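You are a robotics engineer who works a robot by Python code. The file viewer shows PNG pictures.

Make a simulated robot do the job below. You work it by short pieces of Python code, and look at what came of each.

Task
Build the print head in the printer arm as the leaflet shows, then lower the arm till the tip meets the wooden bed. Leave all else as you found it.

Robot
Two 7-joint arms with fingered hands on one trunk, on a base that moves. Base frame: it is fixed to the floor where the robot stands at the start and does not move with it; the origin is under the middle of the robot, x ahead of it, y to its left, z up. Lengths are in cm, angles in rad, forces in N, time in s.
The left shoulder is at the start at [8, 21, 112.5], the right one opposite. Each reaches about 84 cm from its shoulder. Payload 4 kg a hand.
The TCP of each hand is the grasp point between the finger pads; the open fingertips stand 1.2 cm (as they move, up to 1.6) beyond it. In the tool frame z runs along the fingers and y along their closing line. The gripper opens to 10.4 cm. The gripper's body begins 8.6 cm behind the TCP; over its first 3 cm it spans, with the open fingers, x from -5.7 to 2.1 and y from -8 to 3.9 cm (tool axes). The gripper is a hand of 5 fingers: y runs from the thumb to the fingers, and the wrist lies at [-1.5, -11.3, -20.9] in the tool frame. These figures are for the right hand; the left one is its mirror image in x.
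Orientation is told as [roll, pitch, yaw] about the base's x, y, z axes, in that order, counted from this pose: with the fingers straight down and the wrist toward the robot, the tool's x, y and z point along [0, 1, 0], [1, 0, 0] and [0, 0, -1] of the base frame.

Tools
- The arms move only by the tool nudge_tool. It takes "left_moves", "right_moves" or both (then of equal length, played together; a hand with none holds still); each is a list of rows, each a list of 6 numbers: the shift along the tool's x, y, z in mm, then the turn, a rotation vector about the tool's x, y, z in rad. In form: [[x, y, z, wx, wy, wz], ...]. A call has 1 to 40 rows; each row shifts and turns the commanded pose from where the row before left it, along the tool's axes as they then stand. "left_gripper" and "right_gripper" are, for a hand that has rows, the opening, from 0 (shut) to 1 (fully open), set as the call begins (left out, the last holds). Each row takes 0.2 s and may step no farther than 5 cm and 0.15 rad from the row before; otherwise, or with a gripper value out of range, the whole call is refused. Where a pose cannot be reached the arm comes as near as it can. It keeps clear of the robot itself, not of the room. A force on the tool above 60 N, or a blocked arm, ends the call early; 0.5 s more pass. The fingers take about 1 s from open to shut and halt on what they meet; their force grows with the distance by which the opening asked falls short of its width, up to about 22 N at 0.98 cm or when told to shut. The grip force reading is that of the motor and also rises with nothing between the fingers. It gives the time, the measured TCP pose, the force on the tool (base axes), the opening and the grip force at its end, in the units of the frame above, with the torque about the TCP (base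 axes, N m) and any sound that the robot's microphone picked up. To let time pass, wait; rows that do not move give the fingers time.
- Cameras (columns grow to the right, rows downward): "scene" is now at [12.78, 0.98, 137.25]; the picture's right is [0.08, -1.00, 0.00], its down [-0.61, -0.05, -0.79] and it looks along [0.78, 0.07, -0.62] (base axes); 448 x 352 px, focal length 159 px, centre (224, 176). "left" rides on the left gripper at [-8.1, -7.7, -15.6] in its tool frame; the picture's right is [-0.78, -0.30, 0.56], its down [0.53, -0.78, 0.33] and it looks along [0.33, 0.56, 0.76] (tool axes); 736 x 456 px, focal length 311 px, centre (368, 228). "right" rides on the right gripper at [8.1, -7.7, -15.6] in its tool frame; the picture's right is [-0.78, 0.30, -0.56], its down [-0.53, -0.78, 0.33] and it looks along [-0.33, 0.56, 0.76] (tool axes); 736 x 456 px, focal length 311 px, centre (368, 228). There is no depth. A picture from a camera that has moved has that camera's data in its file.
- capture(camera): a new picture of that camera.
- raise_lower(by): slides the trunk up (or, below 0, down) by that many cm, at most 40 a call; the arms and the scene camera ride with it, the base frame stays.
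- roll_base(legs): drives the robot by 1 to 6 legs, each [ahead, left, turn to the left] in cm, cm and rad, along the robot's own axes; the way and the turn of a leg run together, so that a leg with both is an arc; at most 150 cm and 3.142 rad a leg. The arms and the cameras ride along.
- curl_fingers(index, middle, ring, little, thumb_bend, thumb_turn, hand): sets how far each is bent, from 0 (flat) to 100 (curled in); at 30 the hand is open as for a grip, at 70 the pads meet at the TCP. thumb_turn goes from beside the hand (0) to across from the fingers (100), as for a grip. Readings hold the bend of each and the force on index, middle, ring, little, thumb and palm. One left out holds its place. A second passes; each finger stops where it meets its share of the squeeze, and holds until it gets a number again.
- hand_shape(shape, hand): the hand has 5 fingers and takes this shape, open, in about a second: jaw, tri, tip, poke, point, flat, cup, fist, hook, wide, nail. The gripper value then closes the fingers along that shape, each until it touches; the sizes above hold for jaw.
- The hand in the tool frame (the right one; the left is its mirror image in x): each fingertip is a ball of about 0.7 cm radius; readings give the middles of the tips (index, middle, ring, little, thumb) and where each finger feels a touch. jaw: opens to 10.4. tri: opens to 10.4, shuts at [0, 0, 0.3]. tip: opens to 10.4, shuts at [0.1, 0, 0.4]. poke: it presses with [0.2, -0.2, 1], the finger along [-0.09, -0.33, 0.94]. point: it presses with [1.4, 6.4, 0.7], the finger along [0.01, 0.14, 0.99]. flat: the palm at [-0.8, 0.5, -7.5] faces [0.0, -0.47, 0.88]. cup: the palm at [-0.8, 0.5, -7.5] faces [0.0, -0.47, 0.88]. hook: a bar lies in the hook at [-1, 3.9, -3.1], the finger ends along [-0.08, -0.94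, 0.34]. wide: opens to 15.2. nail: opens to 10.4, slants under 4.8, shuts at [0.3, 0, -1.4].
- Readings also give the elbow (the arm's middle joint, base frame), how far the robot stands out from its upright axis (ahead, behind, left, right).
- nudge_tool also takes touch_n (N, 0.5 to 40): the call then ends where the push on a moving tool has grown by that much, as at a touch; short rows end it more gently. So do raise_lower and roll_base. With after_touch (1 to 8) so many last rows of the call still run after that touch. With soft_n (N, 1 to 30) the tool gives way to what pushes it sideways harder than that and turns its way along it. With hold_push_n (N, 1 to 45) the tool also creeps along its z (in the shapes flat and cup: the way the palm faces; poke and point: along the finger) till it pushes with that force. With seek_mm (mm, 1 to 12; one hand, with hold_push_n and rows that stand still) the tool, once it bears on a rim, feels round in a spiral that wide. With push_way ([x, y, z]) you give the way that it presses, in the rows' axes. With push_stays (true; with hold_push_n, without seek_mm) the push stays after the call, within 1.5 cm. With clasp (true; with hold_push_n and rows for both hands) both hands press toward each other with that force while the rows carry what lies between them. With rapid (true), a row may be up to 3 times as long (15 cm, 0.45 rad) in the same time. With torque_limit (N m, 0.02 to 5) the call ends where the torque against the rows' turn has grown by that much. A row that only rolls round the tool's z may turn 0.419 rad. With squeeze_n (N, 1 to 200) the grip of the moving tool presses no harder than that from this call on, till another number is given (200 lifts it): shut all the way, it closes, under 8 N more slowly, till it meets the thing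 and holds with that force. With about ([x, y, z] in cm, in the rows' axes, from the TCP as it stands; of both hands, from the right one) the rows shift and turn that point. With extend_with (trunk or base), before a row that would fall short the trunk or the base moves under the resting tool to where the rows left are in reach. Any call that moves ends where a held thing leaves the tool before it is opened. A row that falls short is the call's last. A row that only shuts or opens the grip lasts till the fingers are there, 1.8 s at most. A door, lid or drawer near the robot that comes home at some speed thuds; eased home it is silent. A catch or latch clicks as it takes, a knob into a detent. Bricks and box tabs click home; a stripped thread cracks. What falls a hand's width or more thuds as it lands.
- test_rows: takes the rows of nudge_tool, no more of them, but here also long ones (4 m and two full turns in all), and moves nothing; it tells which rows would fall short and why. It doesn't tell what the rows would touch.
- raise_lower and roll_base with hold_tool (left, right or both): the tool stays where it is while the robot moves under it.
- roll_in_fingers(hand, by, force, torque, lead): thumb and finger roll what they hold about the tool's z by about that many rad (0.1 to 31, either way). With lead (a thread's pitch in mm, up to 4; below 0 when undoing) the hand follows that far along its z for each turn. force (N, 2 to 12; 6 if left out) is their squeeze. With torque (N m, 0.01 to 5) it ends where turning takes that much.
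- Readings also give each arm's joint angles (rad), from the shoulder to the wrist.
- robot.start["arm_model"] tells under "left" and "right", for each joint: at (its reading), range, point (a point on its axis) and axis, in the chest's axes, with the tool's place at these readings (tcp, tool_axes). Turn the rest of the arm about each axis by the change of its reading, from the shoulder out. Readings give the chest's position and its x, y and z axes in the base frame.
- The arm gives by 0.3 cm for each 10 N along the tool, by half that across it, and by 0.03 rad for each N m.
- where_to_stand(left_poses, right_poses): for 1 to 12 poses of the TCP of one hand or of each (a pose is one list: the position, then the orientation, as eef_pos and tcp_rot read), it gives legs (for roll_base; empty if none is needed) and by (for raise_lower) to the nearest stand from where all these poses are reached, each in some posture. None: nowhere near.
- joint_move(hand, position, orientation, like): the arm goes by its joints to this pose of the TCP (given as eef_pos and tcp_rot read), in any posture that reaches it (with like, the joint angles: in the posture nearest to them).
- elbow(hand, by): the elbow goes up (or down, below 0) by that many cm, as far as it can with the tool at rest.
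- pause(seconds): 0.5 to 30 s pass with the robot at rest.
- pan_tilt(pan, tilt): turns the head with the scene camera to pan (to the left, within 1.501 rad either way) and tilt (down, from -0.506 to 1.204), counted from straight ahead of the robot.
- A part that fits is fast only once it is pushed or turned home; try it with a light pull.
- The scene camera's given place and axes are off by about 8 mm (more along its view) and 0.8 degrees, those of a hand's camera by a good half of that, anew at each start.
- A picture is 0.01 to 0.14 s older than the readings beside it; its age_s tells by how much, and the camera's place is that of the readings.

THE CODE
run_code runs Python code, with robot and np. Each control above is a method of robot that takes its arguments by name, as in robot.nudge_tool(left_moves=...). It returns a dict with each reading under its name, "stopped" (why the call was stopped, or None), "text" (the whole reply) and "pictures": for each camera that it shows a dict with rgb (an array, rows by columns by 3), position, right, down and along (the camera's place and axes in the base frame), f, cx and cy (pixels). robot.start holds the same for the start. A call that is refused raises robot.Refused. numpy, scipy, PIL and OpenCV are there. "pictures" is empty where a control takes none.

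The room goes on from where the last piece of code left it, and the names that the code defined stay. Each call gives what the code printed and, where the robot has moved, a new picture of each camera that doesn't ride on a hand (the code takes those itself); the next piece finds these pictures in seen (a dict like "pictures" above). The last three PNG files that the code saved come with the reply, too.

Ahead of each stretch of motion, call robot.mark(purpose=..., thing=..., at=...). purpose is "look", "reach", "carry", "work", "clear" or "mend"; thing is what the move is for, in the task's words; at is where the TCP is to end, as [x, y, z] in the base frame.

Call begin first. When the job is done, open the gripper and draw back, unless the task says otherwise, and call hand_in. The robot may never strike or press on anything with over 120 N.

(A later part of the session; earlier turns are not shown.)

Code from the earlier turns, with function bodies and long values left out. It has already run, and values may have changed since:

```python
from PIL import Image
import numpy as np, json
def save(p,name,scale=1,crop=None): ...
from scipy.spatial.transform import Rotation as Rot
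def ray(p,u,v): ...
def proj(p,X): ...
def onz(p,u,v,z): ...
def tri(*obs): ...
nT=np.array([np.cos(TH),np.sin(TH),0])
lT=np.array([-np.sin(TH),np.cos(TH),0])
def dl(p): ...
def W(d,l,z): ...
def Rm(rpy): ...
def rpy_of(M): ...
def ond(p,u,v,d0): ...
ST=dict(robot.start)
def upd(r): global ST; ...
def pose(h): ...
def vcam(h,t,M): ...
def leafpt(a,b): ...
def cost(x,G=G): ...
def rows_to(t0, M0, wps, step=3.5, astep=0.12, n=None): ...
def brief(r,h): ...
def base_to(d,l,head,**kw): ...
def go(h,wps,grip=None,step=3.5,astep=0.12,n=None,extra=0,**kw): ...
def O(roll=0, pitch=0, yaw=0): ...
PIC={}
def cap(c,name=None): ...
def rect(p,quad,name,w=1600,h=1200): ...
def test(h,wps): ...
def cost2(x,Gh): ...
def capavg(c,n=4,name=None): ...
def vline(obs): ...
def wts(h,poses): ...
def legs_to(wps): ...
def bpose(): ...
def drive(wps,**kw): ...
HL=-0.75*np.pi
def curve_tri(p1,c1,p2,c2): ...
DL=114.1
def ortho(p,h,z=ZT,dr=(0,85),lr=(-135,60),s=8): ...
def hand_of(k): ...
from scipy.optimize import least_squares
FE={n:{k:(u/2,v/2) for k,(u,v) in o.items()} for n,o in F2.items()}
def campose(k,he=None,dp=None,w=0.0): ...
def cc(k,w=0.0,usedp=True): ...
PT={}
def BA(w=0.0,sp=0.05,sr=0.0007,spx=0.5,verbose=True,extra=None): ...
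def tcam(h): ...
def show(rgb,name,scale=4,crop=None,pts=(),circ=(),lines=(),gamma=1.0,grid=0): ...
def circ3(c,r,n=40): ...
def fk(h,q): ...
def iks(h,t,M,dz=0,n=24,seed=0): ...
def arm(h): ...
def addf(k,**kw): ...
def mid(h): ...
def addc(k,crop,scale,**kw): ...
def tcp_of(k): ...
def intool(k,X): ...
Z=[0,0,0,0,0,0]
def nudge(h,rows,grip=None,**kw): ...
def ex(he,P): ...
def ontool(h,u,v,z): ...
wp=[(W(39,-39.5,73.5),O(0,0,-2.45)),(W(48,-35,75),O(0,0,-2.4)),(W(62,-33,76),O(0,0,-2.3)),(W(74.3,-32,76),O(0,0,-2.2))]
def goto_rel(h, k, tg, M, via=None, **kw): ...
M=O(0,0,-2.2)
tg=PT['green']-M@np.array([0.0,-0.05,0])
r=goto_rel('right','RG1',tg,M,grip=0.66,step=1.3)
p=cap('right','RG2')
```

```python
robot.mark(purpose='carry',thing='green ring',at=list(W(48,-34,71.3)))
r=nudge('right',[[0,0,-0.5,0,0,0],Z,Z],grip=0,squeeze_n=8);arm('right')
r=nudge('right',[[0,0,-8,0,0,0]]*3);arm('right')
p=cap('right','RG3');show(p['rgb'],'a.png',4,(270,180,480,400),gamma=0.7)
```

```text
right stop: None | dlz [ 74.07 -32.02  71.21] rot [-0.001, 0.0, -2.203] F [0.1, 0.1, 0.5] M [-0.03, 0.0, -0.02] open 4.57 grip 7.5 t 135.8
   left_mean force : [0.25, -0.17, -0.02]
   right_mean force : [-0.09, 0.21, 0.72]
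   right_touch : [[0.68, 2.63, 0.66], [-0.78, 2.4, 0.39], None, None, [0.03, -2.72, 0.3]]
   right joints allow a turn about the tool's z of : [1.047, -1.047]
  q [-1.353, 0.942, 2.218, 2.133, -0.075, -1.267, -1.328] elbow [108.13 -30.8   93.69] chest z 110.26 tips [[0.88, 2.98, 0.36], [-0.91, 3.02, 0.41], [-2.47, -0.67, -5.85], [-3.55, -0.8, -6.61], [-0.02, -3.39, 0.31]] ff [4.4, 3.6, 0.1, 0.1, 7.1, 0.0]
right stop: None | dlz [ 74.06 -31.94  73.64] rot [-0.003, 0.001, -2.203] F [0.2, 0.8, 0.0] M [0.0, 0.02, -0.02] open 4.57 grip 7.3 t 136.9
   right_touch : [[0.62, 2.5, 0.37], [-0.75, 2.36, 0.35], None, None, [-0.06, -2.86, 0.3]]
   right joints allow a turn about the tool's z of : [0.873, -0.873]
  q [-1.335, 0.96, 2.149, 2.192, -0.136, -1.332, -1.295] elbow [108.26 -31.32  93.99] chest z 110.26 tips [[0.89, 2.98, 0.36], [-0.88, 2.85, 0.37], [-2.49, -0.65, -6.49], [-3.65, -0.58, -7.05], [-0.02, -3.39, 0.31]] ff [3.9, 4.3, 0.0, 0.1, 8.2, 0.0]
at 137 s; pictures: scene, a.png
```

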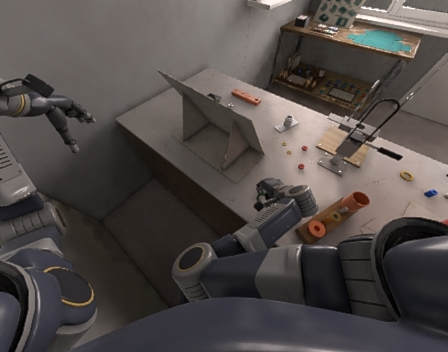

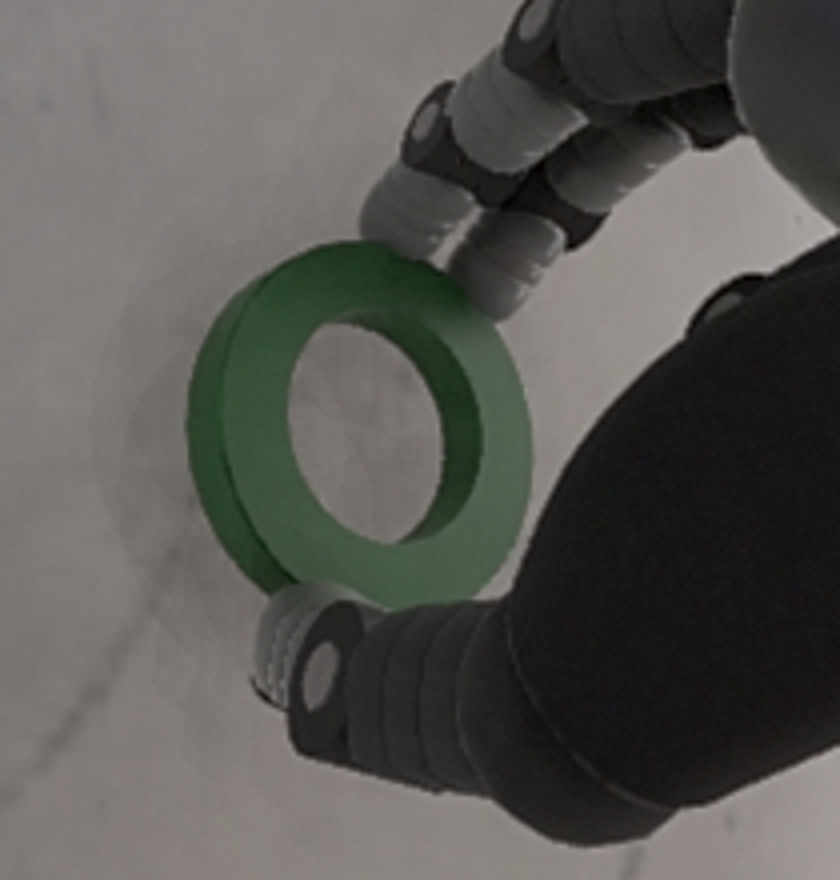

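```python
M=O(0,0,-2.3)
r=go('right',[(W(62,-33,74),O(0,0,-2.25)),(W(48.5,-34,72.4),M)],step=3)
r=nudge('right',[[0,0,4,0,0,0]]*2+[[0,0,2,0,0,0]]*4,touch_n=2)
r=nudge('right',[[0,0,-1,0,0,0],Z],grip=0.64)
cap('right','RG4')
robot.mark(purpose='reach',thing='nozzle',at=list(W(68.3,-8.9,81)))
r=go('right',[(W(49,-34,76),M),(W(68.3,-33,88),O(0,0,-2.25))],grip=None);arm('right')
p=cap('right','RG5');save(p,'r.png',2)
def fit_circle(obs,c0,r0,fix_z=None,fix_r=None):
    # obs: list of (cam,u,v) on a level circle
    def f(x):
        z=x[2] if fix_z is None else fix_z;rr=x[3] if fix_r is None else fix_r
        return [np.linalg.norm(onz(p,u,v,z)[:2]-x[:2])-rr for p,u,v in obs]+[1e-3*(x[2]-c0[2]),1e-3*(x[3]-r0)]
    s=least_squares(f,np.r_[c0,r0]);x=s.x
    if fix_z is not None:x[2]=fix_z
    return x[:3],(x[3] if fix_r is None else fix_r),np.abs(s.fun).max()
c,rr,e=fit_circle([(cc('LJ'),u/2,v/2) for u,v in [(822,175),(850,85),(930,15),(1190,50),(1130,165),(950,262)]]+[(cc('LA'),u/2,v/2) for u,v in [(430,90),(300,200),(233,380)]],W(58,25,106),16)
print(dl(c),rr,e)
```

```text
right stop: None | dlz [ 48.37 -34.07  72.43] rot [0.002, -0.002, -2.295] F [0.5, 0.8, -0.4] M [-0.01, -0.01, 0.01] open 4.57 grip 8.3 t 139.4
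   right_touch : [[0.7, 2.46, 0.48], [-0.85, 2.39, 0.39], None, None, [0.07, -2.84, 0.32]]
   right joints allow a turn about the tool's z of : [2.443, -1.571]
right stop: stopped in row 6 (right hand): the force on the tool changed by as much as was asked; the commanded pose now lies on the row's line, as far along as the tool got | dlz [ 48.46 -34.05  71.11] rot [-0.002, -0.003, -2.298] F [0.0, 0.1, 0.6] M [0.02, 0.01, 0.0] open 4.64 grip 8.5 t 141.1
   right_touch : [[0.69, 2.6, 0.45], [-0.8, 2.45, 0.39], None, None, [0.07, -2.78, 0.29]]
   right joints allow a turn about the tool's z of : [2.443, -1.571]
   stopped in row 6 (right hand) : the force on the tool changed by as much as was asked; the commanded pose now lies on the row's line, as far along as the tool got
right stop: None | dlz [ 48.55 -33.93  71.39] rot [-0.002, -0.003, -2.298] F [0.4, -1.6, -0.3] M [0.0, -0.01, -0.01] open 6.53 grip 0.1 t 143.4
   right joints allow a turn about the tool's z of : [2.443, -1.571]
right stop: None | dlz [ 68.2  -33.32  88.12] rot [0.007, 0.007, -2.251] F [-0.7, -0.5, 0.7] M [0.02, 0.0, 0.04] open 6.53 grip 0.0 t 145.8
   right joints allow a turn about the tool's z of : [3.84, -1.92]
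  q [-0.869, 1.072, 1.37, 2.215, -0.618, -1.787, -1.108] elbow [ 97.74 -36.62  95.58] chest z 110.39 tips [[0.93, 3.97, 0.44], [-0.76, 3.96, 0.39], [-2.42, -0.75, -5.62], [-3.62, -0.92, -6.17], [0.02, -4.24, 0.32]] ff [0.0, 0.0, 0.0, 0.0, 0.0, 0.0]
[ 59.63  28.27 104.92] 15.2679105720949 1.0245775225529314
at 146 s; pictures: scene, r.png
```

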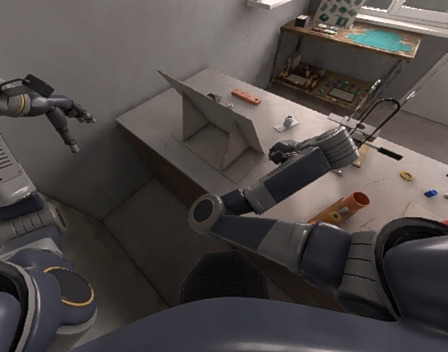

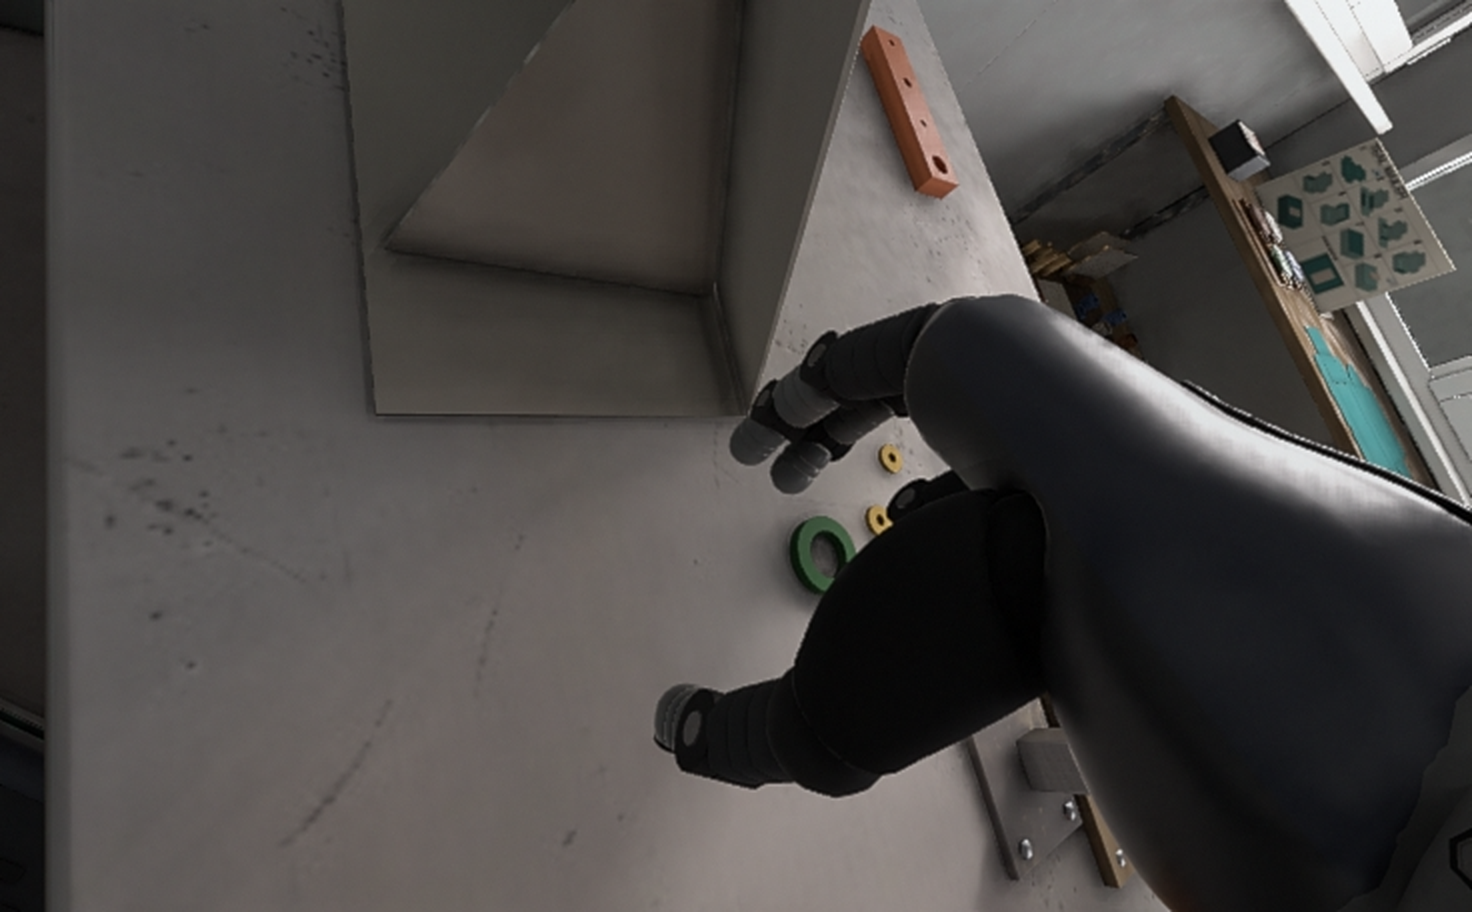

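```python
r=drive([(DL-0.1,6,HL)]);print(dl(ST['right_eef_pos']))
p=capavg('right',3,'RN1');save(p,'r.png',2)
p=cap('left','LN1');save(p,'l.png',2)
```

```text
base stop: None [114.068, 5.832, -2.358] [56.8, 27.0, 48.4, 30.5] t 148.2
[68.25 -7.97 87.95]
at 148 s; pictures: scene, r.png, l.png
```

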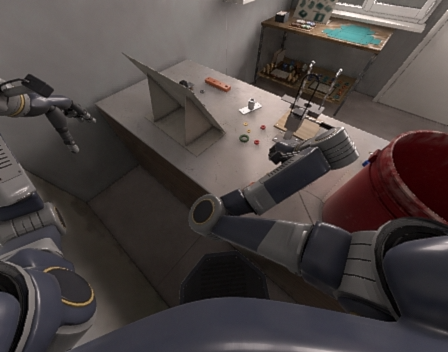

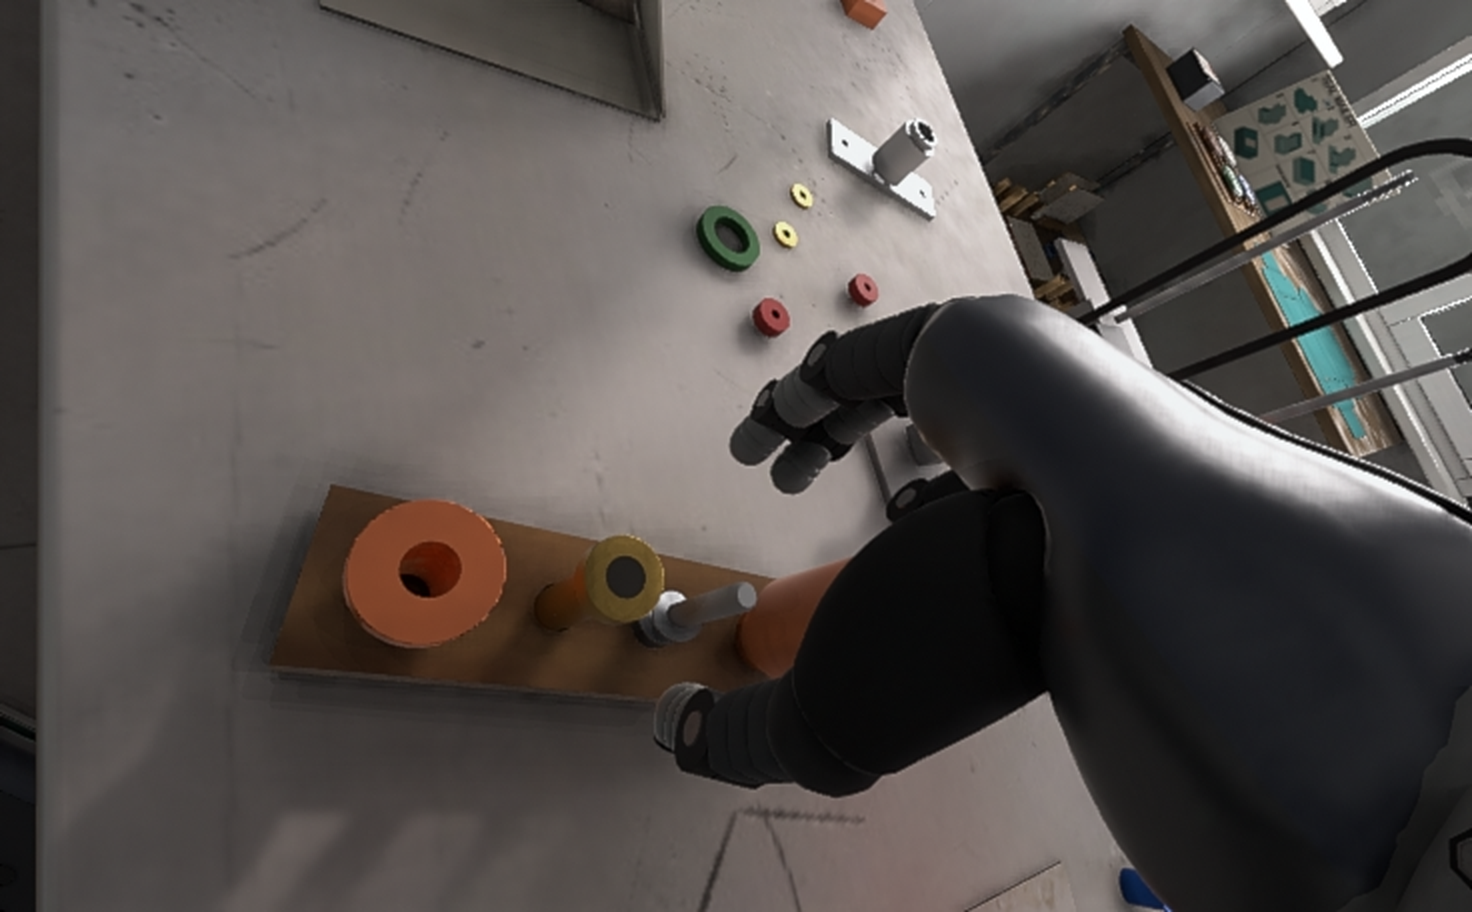

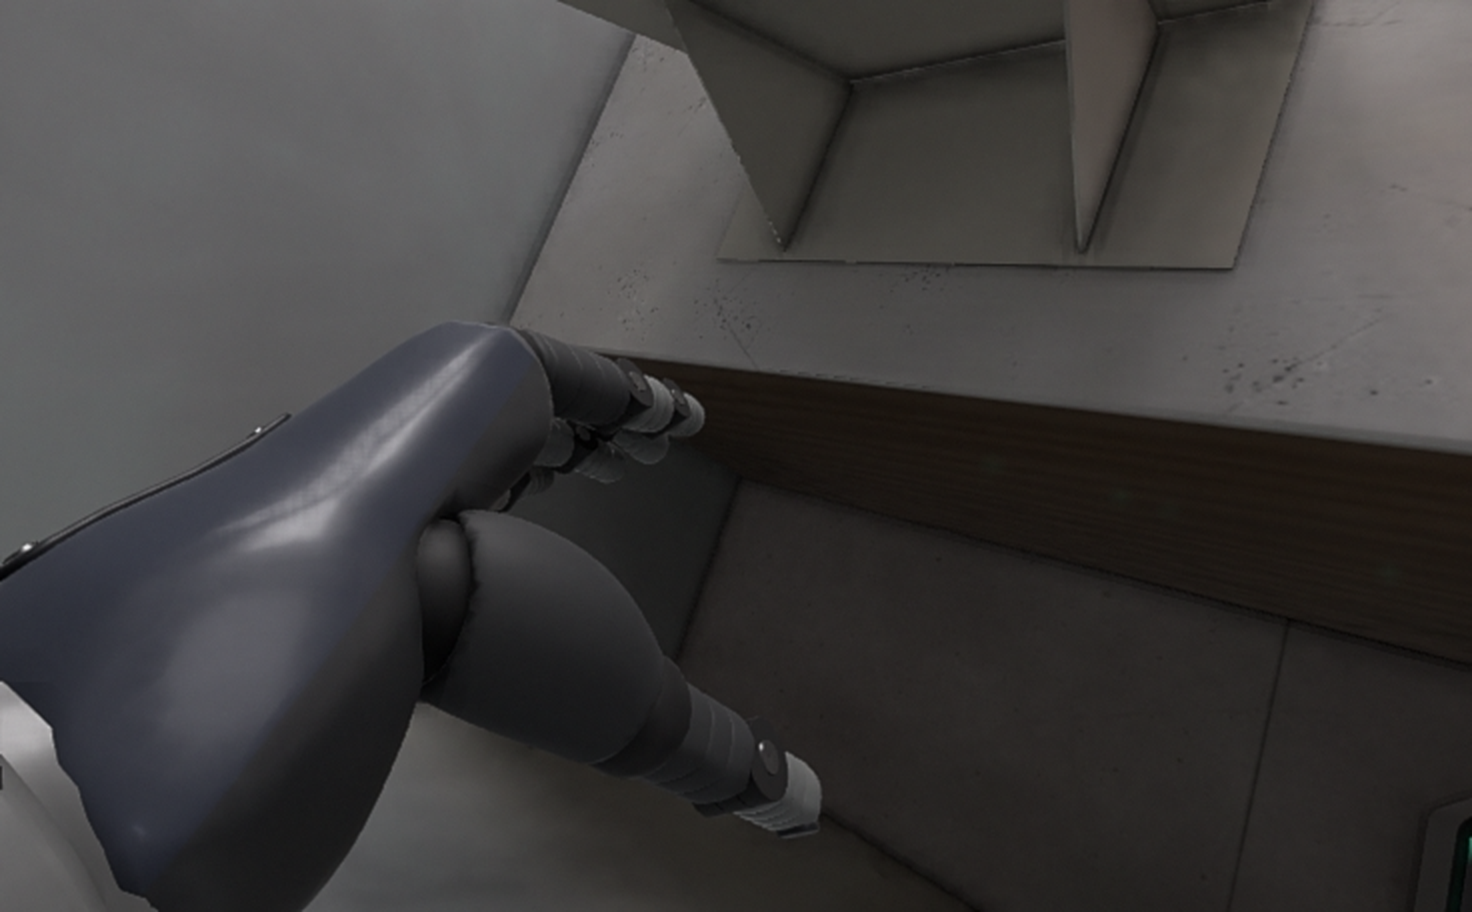

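```python
addf('RN1',sleeve=(430,569),noz=(626,577),aug=(746,597),red1=(776,314),red2=(868,287),bhF=(845,144),bhN=(922,194),btop=(924,133),w1b=(787,233),w2b=(803,195),g2=(731,236))
addf('RG5',w2b=(892,457),oC=(907,82),oE=(891,43),oM=(923,123),oS=(940,164),cBR=(1026,849))
FE['green_old']=FE.pop('green')
BA(0.3,extra=ex)
for n in ('sleeve','noz','aug','hop','w1b','w2b','red1','red2'): print(n,dl(PT[n]))
p=cc('RN1',0.3)
def vl(c,r,z0,z1,p):
    # silhouette lines of an upright cylinder
    v=(c-p['position'])*[1,1,0];v/=np.linalg.norm(v);n=np.array([-v[1],v[0],0])
    return [proj(p,np.array([[*(c+s*r*n)[:2],z0],[*(c+s*r*n)[:2],z1]])) for s in(1,-1)]
s,nz,au=PT['sleeve'],PT['noz'],PT['aug']
L_=[proj(p,circ3(s,2.6)),proj(p,circ3(s,0.95)),proj(p,circ3(nz,1.3)),proj(p,circ3(nz-[0,0,0.5],1.3)),proj(p,circ3(au,0.45)),proj(p,circ3([*nz[:2],73],0.8)),proj(p,circ3([*au[:2],73],0.9))]
show(p['rgb'],'a.png',6,(160,235,410,345),gamma=0.7)
show(p['rgb'],'b.png',6,(160,235,410,345),gamma=0.7,lines=L_)
im=Image.new('RGB',(1500,800))
im.paste(show(PIC['RA']['rgb'],None,8,(0,25,95,125),gamma=0.8),(0,0));im.paste(show(PIC['LJ']['rgb'],None,8,(355,105,440,205),gamma=0.7),(780,0));im.save('c.png')
```

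```text
cost 389.5 rms 3.622 n 187
L [0.4109, -0.1064, 0.5553, -0.0044, 0.0055, 0.0046] [0.0958, 0.0857, 0.0867, 0.001, 0.001, 0.001]
R [-0.2065, 0.5075, 1.3661, 0.0039, 0.0, -0.0034] [0.052, 0.0522, 0.0682, 0.0007, 0.0007, 0.0008]
outliers [('btop', 'RG1', [0.5, -1.4]), ('lTL', 'RK2', [-1.2, -2.0]), ('cBR', 'RG5', [-21.8, -66.3])]
sleeve [ 74.11 -11.07  77.15]
noz [68.38 -8.95 81.  ]
aug [63.75 -7.15 81.57]
hop [57.62 -4.86 82.73]
w1b [ 42.03 -35.6   70.76]
w2b [ 37.92 -40.53  70.5 ]
red1 [ 47.2  -26.88  71.76]
red2 [ 35.05 -30.5   71.77]
at 148 s; pictures: a.png, b.png, c.png
```

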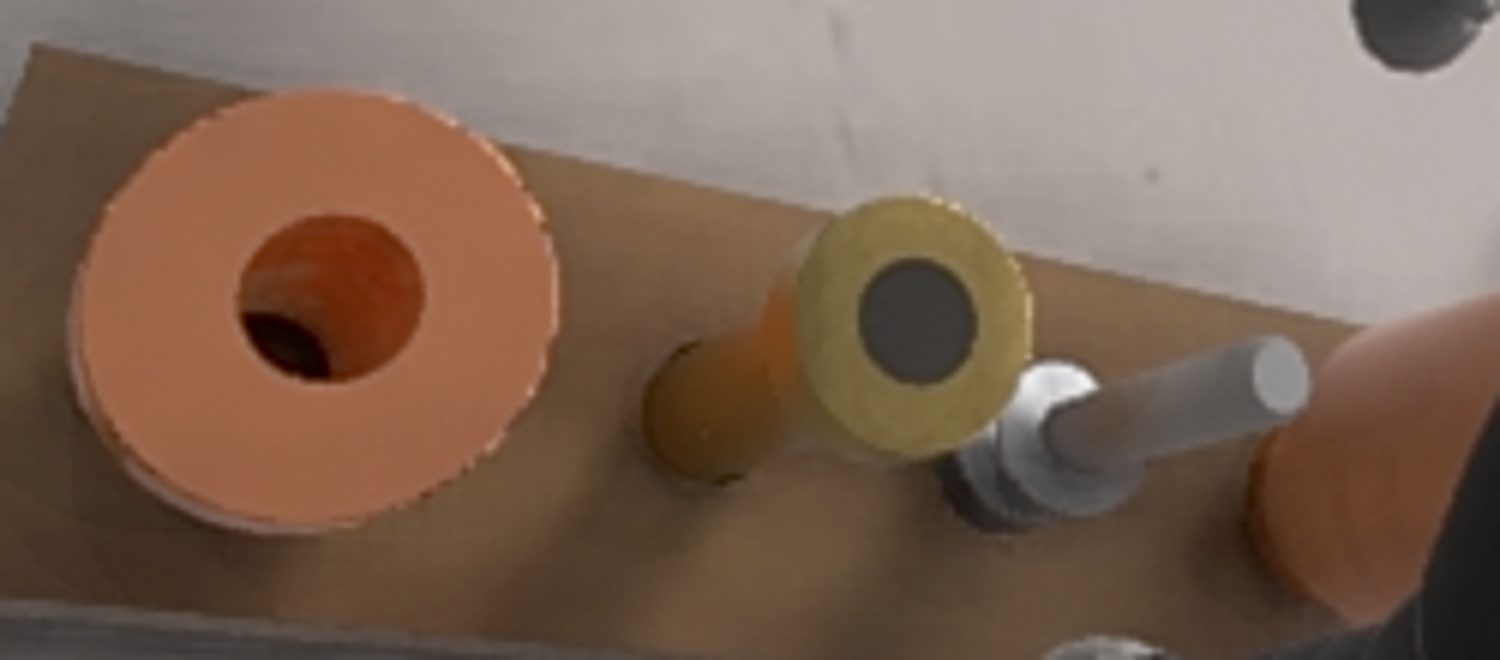

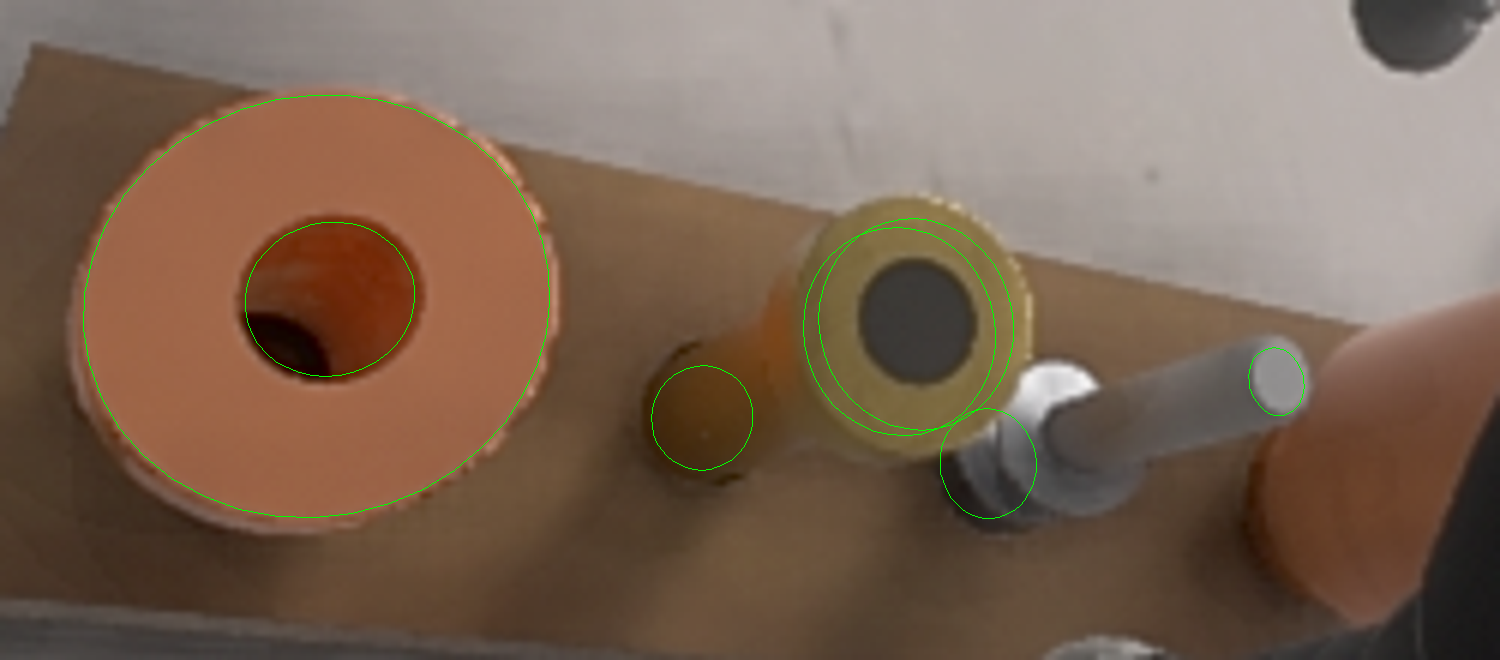

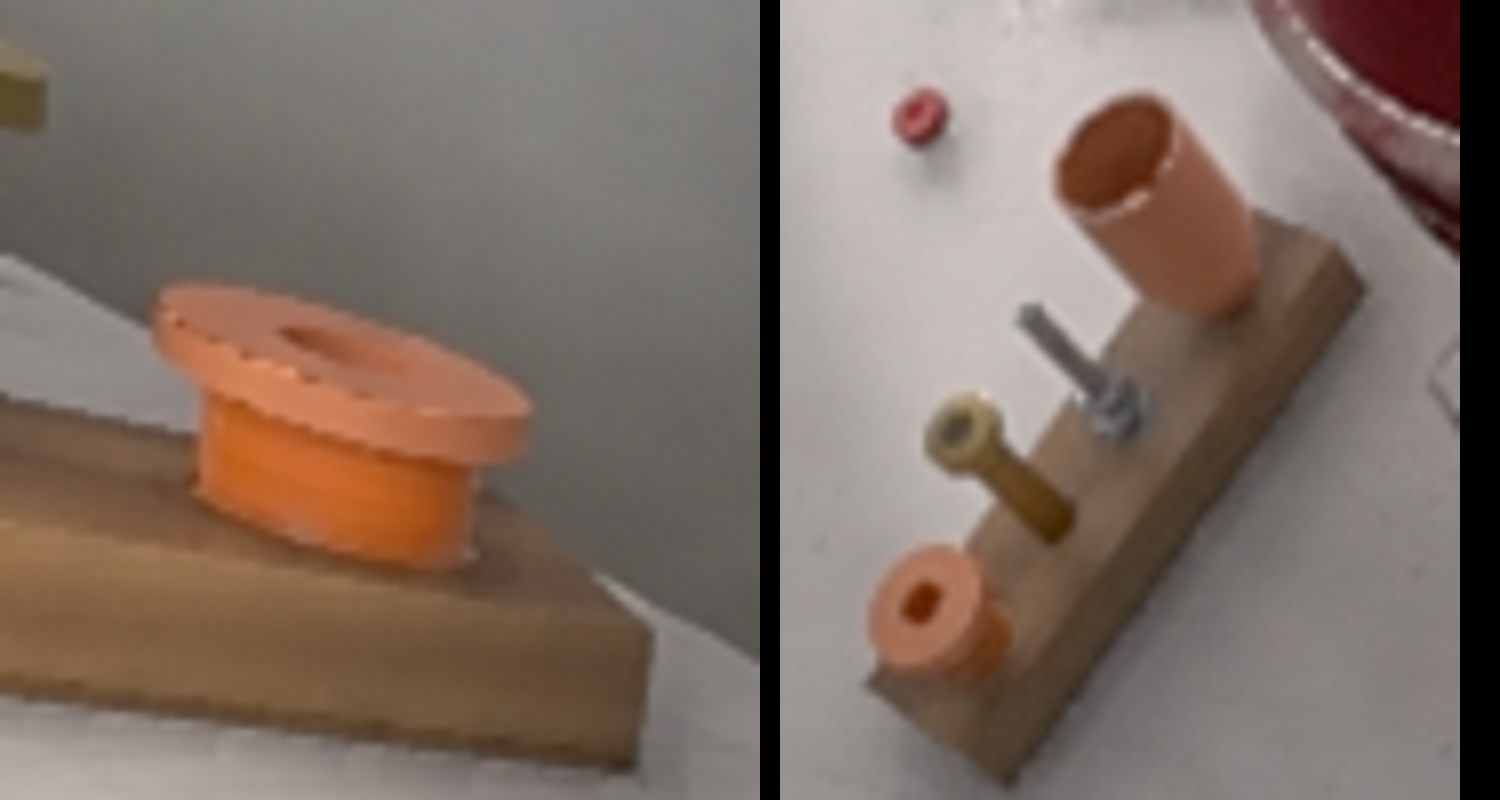

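```python
FE['cBL']['RG5']=FE['cBR'].pop('RG5')
BA(0.3,extra=ex)
M=O(0,0,-2.25);tg=PT['noz']-M@np.array([0.0,-0.15,0]);tg[2]=80.87
robot.mark(purpose='reach',thing='nozzle',at=list(tg))
r=goto_rel('right','RN1',tg,M,via=[(tg+[0,0,3.5],M)],grip=0.46,step=1.3);arm('right')
p=cap('right','RN2');show(p['rgb'],'a.png',4,(270,180,480,400),gamma=0.7)
```

```text
cost 109.4 rms 0.328 n 187
L [0.4137, -0.087, 0.5618, -0.0041, 0.0055, 0.0046] [0.0955, 0.0853, 0.0865, 0.001, 0.001, 0.001]
R [-0.2153, 0.5099, 1.352, 0.0038, 0.0003, -0.0035] [0.0518, 0.0521, 0.0681, 0.0007, 0.0007, 0.0007]
outliers [('btop', 'RG1', [0.5, -1.4]), ('lTL', 'RK2', [-1.1, -2.0])]
right stop: None | dlz [68.31 -9.07 80.85] rot [0.001, 0.002, -2.249] F [-0.8, 0.0, -0.4] M [-0.05, 0.02, -0.01] open 4.76 grip 0.1 t 150.0
   right joints allow a turn about the tool's z of : [3.84, -1.92]
  q [-1.031, 0.934, 1.644, 2.138, -0.4, -1.552, -1.073] elbow [101.36  -7.99  92.88] chest z 110.34 tips [[0.9, 3.11, 0.34], [-0.83, 3.1, 0.4], [-2.42, -0.75, -5.62], [-3.62, -0.92, -6.17], [-0.01, -3.15, 0.32]] ff [0.0, 0.1, 0.0, 0.0, 0.1, 0.1]
at 150 s; pictures: scene, a.png
```

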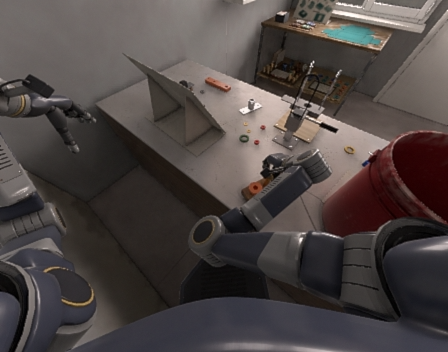

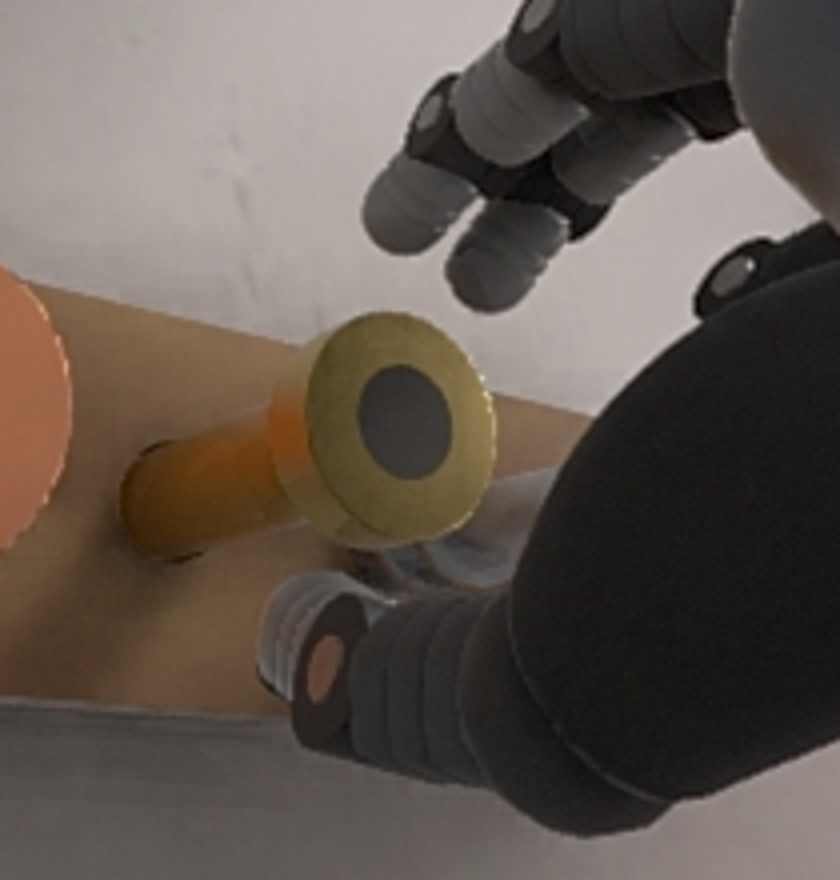

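```python
addc('RN2',(270,180),4,noz=(405,421))
BA(0.3,extra=ex,verbose=False);q=intool('RN2',PT['noz']);print(q,dl(PT['noz']))
robot.mark(purpose='carry',thing='nozzle',at=list(W(74.1,-11.07,81)))
r=nudge('right',[[q[0]*10,(q[1]+0.12)*10,(q[2]+0.5-0.37)*10,0,0,0],Z,Z],grip=0,squeeze_n=8);arm('right')
r=nudge('right',[[0,0,-8,0,0,0]]*2+[[0,0,-17,0,0,0]]*4);arm('right')
p=capavg('right',2,'RN3');show(p['rgb'],'a.png',5,(180,200,430,370),gamma=0.7)
```

```text
cost 109.8 rms 0.328 n 188
[-0.03 -0.15 -0.2 ] [68.37 -8.96 81.02]
right stop: None | dlz [68.4  -9.06 80.96] rot [0.001, 0.002, -2.249] F [0.1, -0.3, 0.4] M [0.0, 0.0, 0.03] open 2.54 grip 7.8 t 152.1
   left_mean force : [0.0, 0.06, -0.13]
   right_mean force : [0.19, -0.4, 0.31]
   right_touch : [[0.56, 1.4, 0.42], [-0.82, 1.33, 0.43], None, None, [0.04, -1.51, 0.34]]
   right joints allow a turn about the tool's z of : [3.84, -1.92]
  q [-1.031, 0.935, 1.642, 2.14, -0.401, -1.553, -1.073] elbow [101.36  -7.99  92.88] chest z 110.35 tips [[0.87, 1.91, 0.44], [-0.9, 1.93, 0.43], [-2.41, -0.71, -6.3], [-3.64, -0.84, -6.74], [-0.05, -2.16, 0.3]] ff [3.5, 3.1, 0.0, 0.0, 6.9, 0.0]
right stop: None | dlz [68.25 -9.16 89.31] rot [0.001, 0.002, -2.251] F [-0.2, 0.1, -1.9] M [0.02, 0.0, 0.0] open 2.58 grip 8.3 t 153.7
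   right_touch : [[0.62, 1.53, 0.37], [-0.69, 1.43, 0.43], None, None, [-0.01, -1.56, 0.24]]
   right joints allow a turn about the tool's z of : [3.84, -1.92]
  q [-0.878, 1.1, 1.309, 2.194, -0.67, -1.787, -1.068] elbow [ 98.08 -11.01  96.34] chest z 110.31 tips [[0.87, 1.91, 0.44], [-0.9, 1.93, 0.43], [-2.46, -0.53, -6.49], [-3.66, -0.53, -7.01], [0.04, -2.11, 0.34]] ff [3.4, 3.5, 0.0, 0.0, 7.0, 0.0]
at 154 s; pictures: scene, a.png
```

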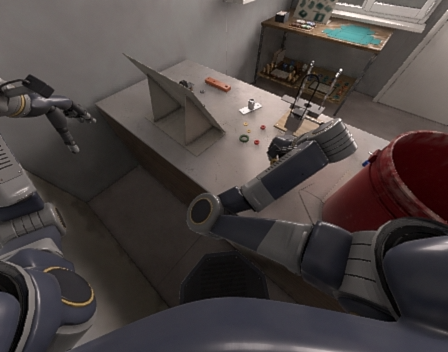

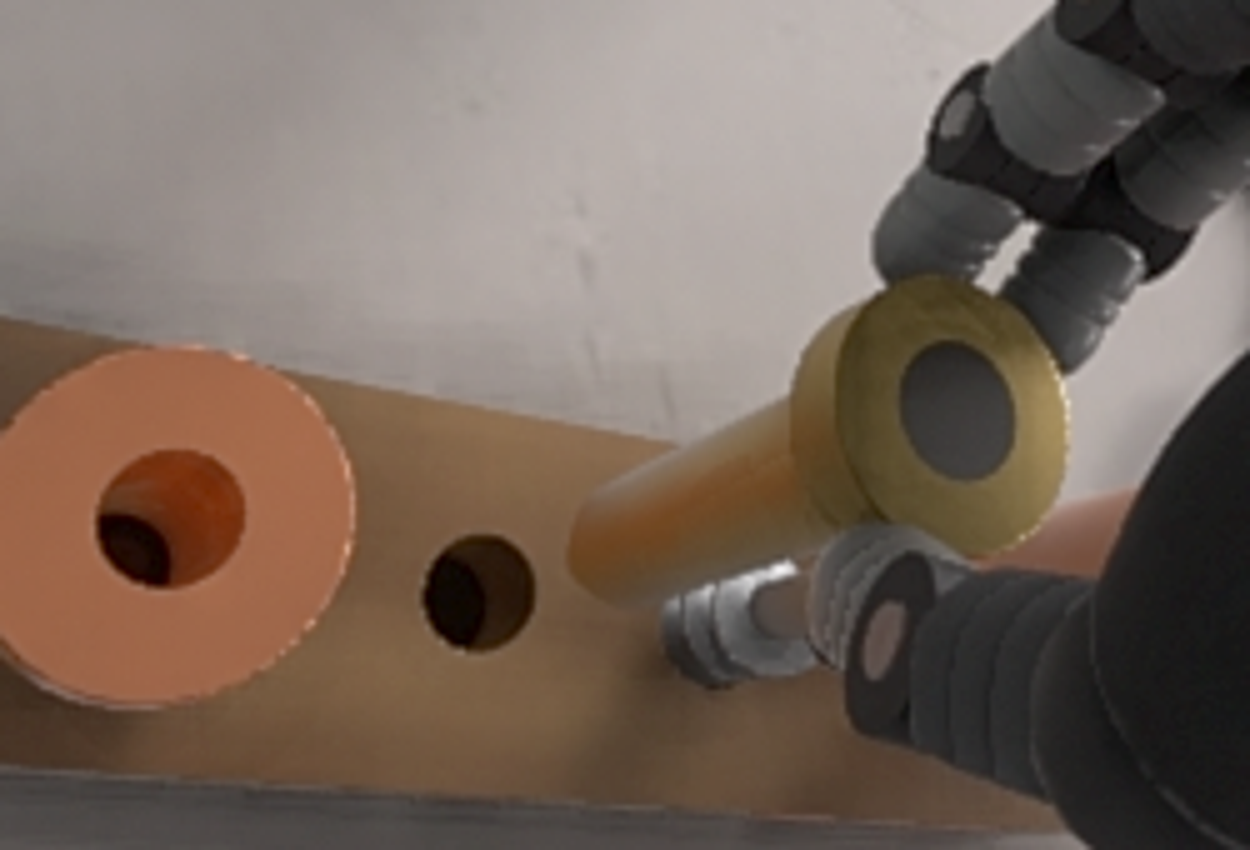

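```python
addc('RN3',(180,200),5,sleeve=(171,518))
addc('RN1',(160,235),6,sleeve=(331,298),noz=(918,321),aug=(1280,381))
BA(0.3,extra=ex,verbose=False);print(dl(PT['sleeve']))
c=tcam('right');top=ontool('right',180+957/5,200+410/5,-0.13);print(top)
L_=[proj(c,circ3(top,1.55)),proj(c,circ3(top+[0,0,1],1.55)),proj(c,circ3(top+[0,0,9],0.95)),proj(c,circ3(top+[0,0,10.8],0.4))]+vl(top,0.95,1,9,c)
p=cc('RN3',0.3)
show(p['rgb'],'a.png',6,(180,230,430,370),gamma=0.7,lines=L_+[(proj(p,circ3(PT['sleeve'],1.03)),'cyan'),(proj(p,circ3([*PT['noz'][:2],73.1],1.03)),'cyan')])
```

```text
cost 110.8 rms 0.328 n 189
[ 74.08 -11.09  77.13]
[-0.01  0.07 -0.13]
at 154 s; pictures: a.png
```

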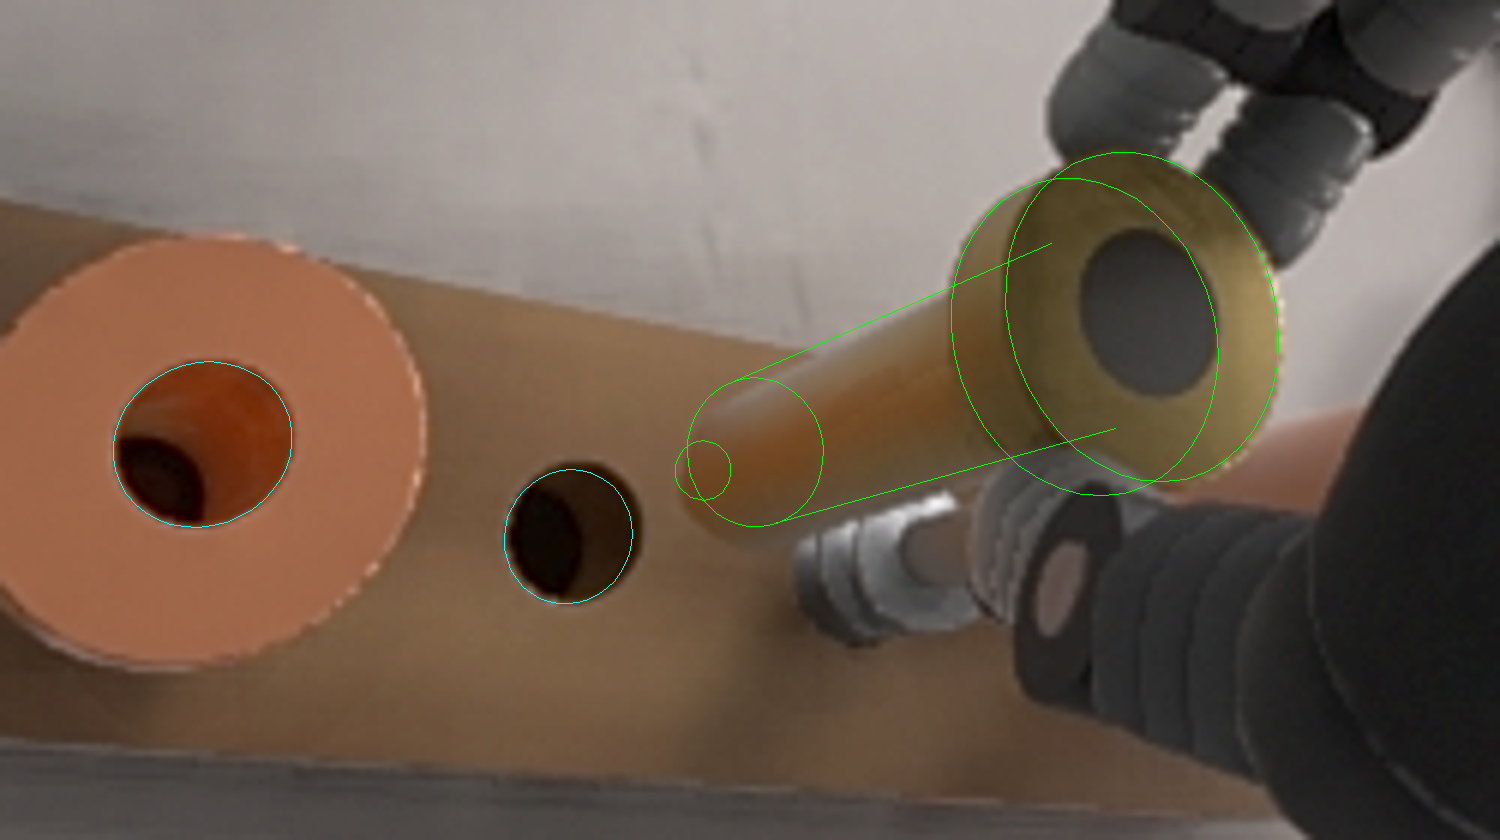

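```python
M0=O(0,0,-2.25)
ax=np.array([-0.08,-0.3,9.0]);ax/=np.linalg.norm(ax)
def upright(M,ax):
    # turn M so that the held axis ax (tool frame) points straight down
    a=M@ax;rv=np.cross(a,[0,0,-1.]);return Rot.from_rotvec(rv).as_matrix()@M
M=upright(M0,ax);S_=PT['sleeve']
tg=S_+[0,0,11.7]-M@top
r=goto_rel('right','RN3',tg,M,step=1.5)
p=capavg('right',2,'RN4');
addc('RN4',(0,0),1,red1=tuple(proj(cc('RN4',0.3),PT['red1'])));FE['red1'].pop('RN4')
p=cc('RN4',0.3)
show(p['rgb'],'a.png',6,(220,230,430,370),gamma=0.7,lines=[(proj(p,circ3(PT['sleeve'],1.03)),'cyan'),(proj(p,circ3(PT['sleeve']+[0,0,2.7],0.95)),'cyan')])
```

```text
right stop: None | dlz [ 74.15 -10.84  89.02] rot [0.006, -0.032, -2.253] F [-0.4, 0.0, -1.9] M [0.04, 0.03, -0.01] open 2.39 grip 8.2 t 155.2
   right_touch : [[0.58, 1.35, 0.41], [-0.67, 1.44, 0.41], None, None, [-0.15, -1.61, 0.32]]
   right joints allow a turn about the tool's z of : [3.84, -1.92]
at 155 s; pictures: scene, a.png
```

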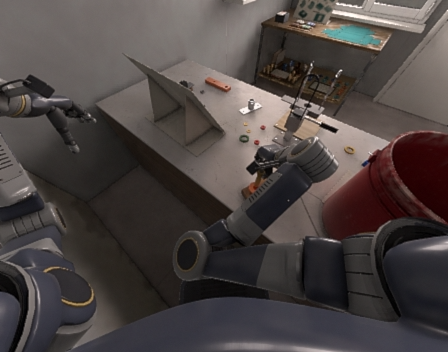

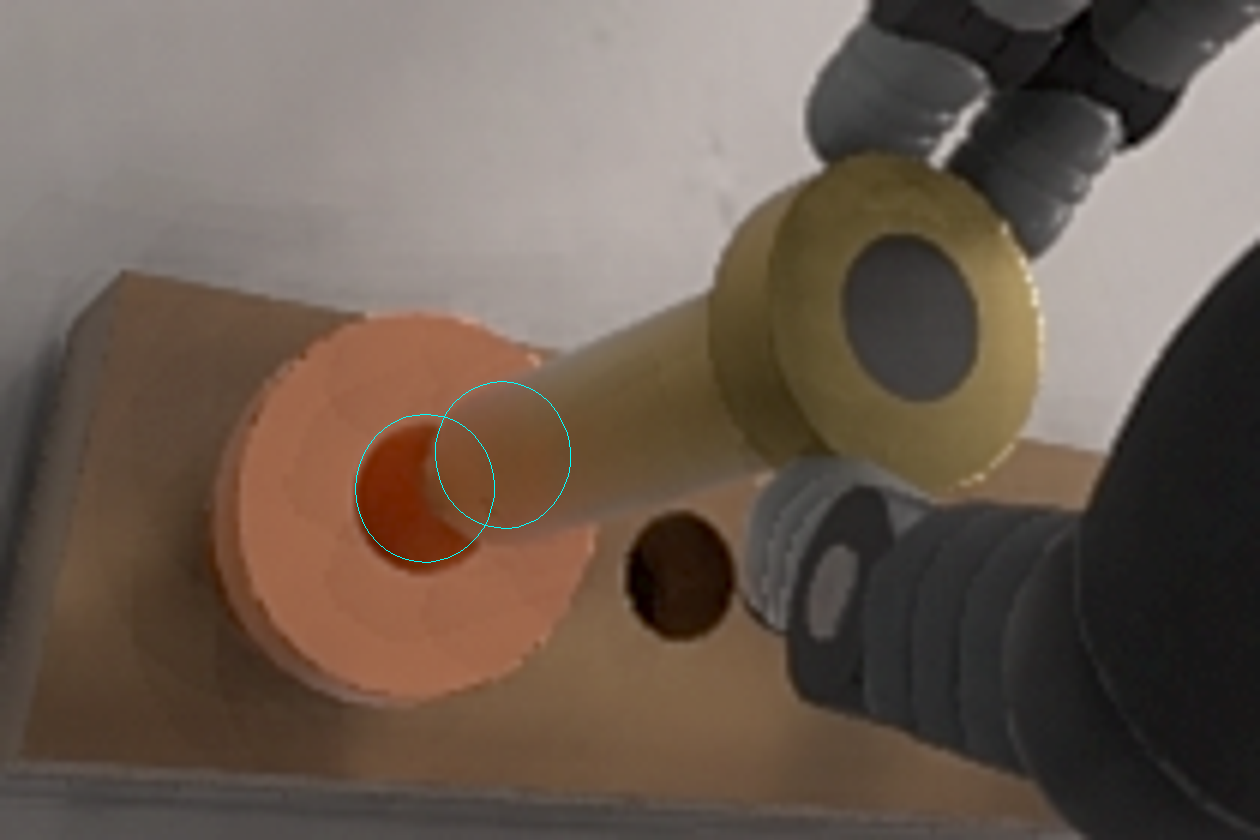

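```python
def wrows(h,dlz,n,M=None):
    # n equal rows for a shift given in the bench frame (cm)
    M=pose(h)[1] if M is None else M
    v=M.T@(dlz[0]*nT+dlz[1]*lT+np.array([0,0,dlz[2]]))*10/n
    return [[*v,0,0,0]]*n
r=nudge('right',wrows('right',[0,-0.1,-0.6],1)+wrows('right',[0,0,-8.0],16),touch_n=4);arm('right')
p=cap('right','RN5');show(p['rgb'],'a.png',5,(240,200,450,390),gamma=0.7)
```

```text
right stop: stopped in row 17 (right hand): the force on the tool changed by as much as was asked; the commanded pose now lies on the row's line, as far along as the tool got | dlz [ 74.01 -10.92  80.87] rot [0.004, -0.037, -2.252] F [-0.4, -0.5, -0.9] M [0.01, -0.03, -0.01] open 2.4 grip 7.4 t 159.2
   right_touch : [[0.53, 1.38, 0.34], [-0.75, 1.39, 0.46], None, None, [-0.05, -1.57, 0.29]]
   right joints allow a turn about the tool's z of : [3.84, -0.698]
   stopped in row 17 (right hand) : the force on the tool changed by as much as was asked; the commanded pose now lies on the row's line, as far along as the tool got
  q [-1.407, 0.878, 1.761, 2.26, -0.374, -1.436, -0.874] elbow [108.51  -2.82  91.15] chest z 110.39 tips [[0.79, 1.97, 0.4], [-0.94, 1.81, 0.37], [-2.45, -0.47, -6.45], [-3.73, -0.64, -7.1], [0.04, -2.14, 0.32]] ff [4.1, 3.6, 0.0, 0.1, 7.2, 0.0]
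at 159 s; pictures: scene, a.png
```

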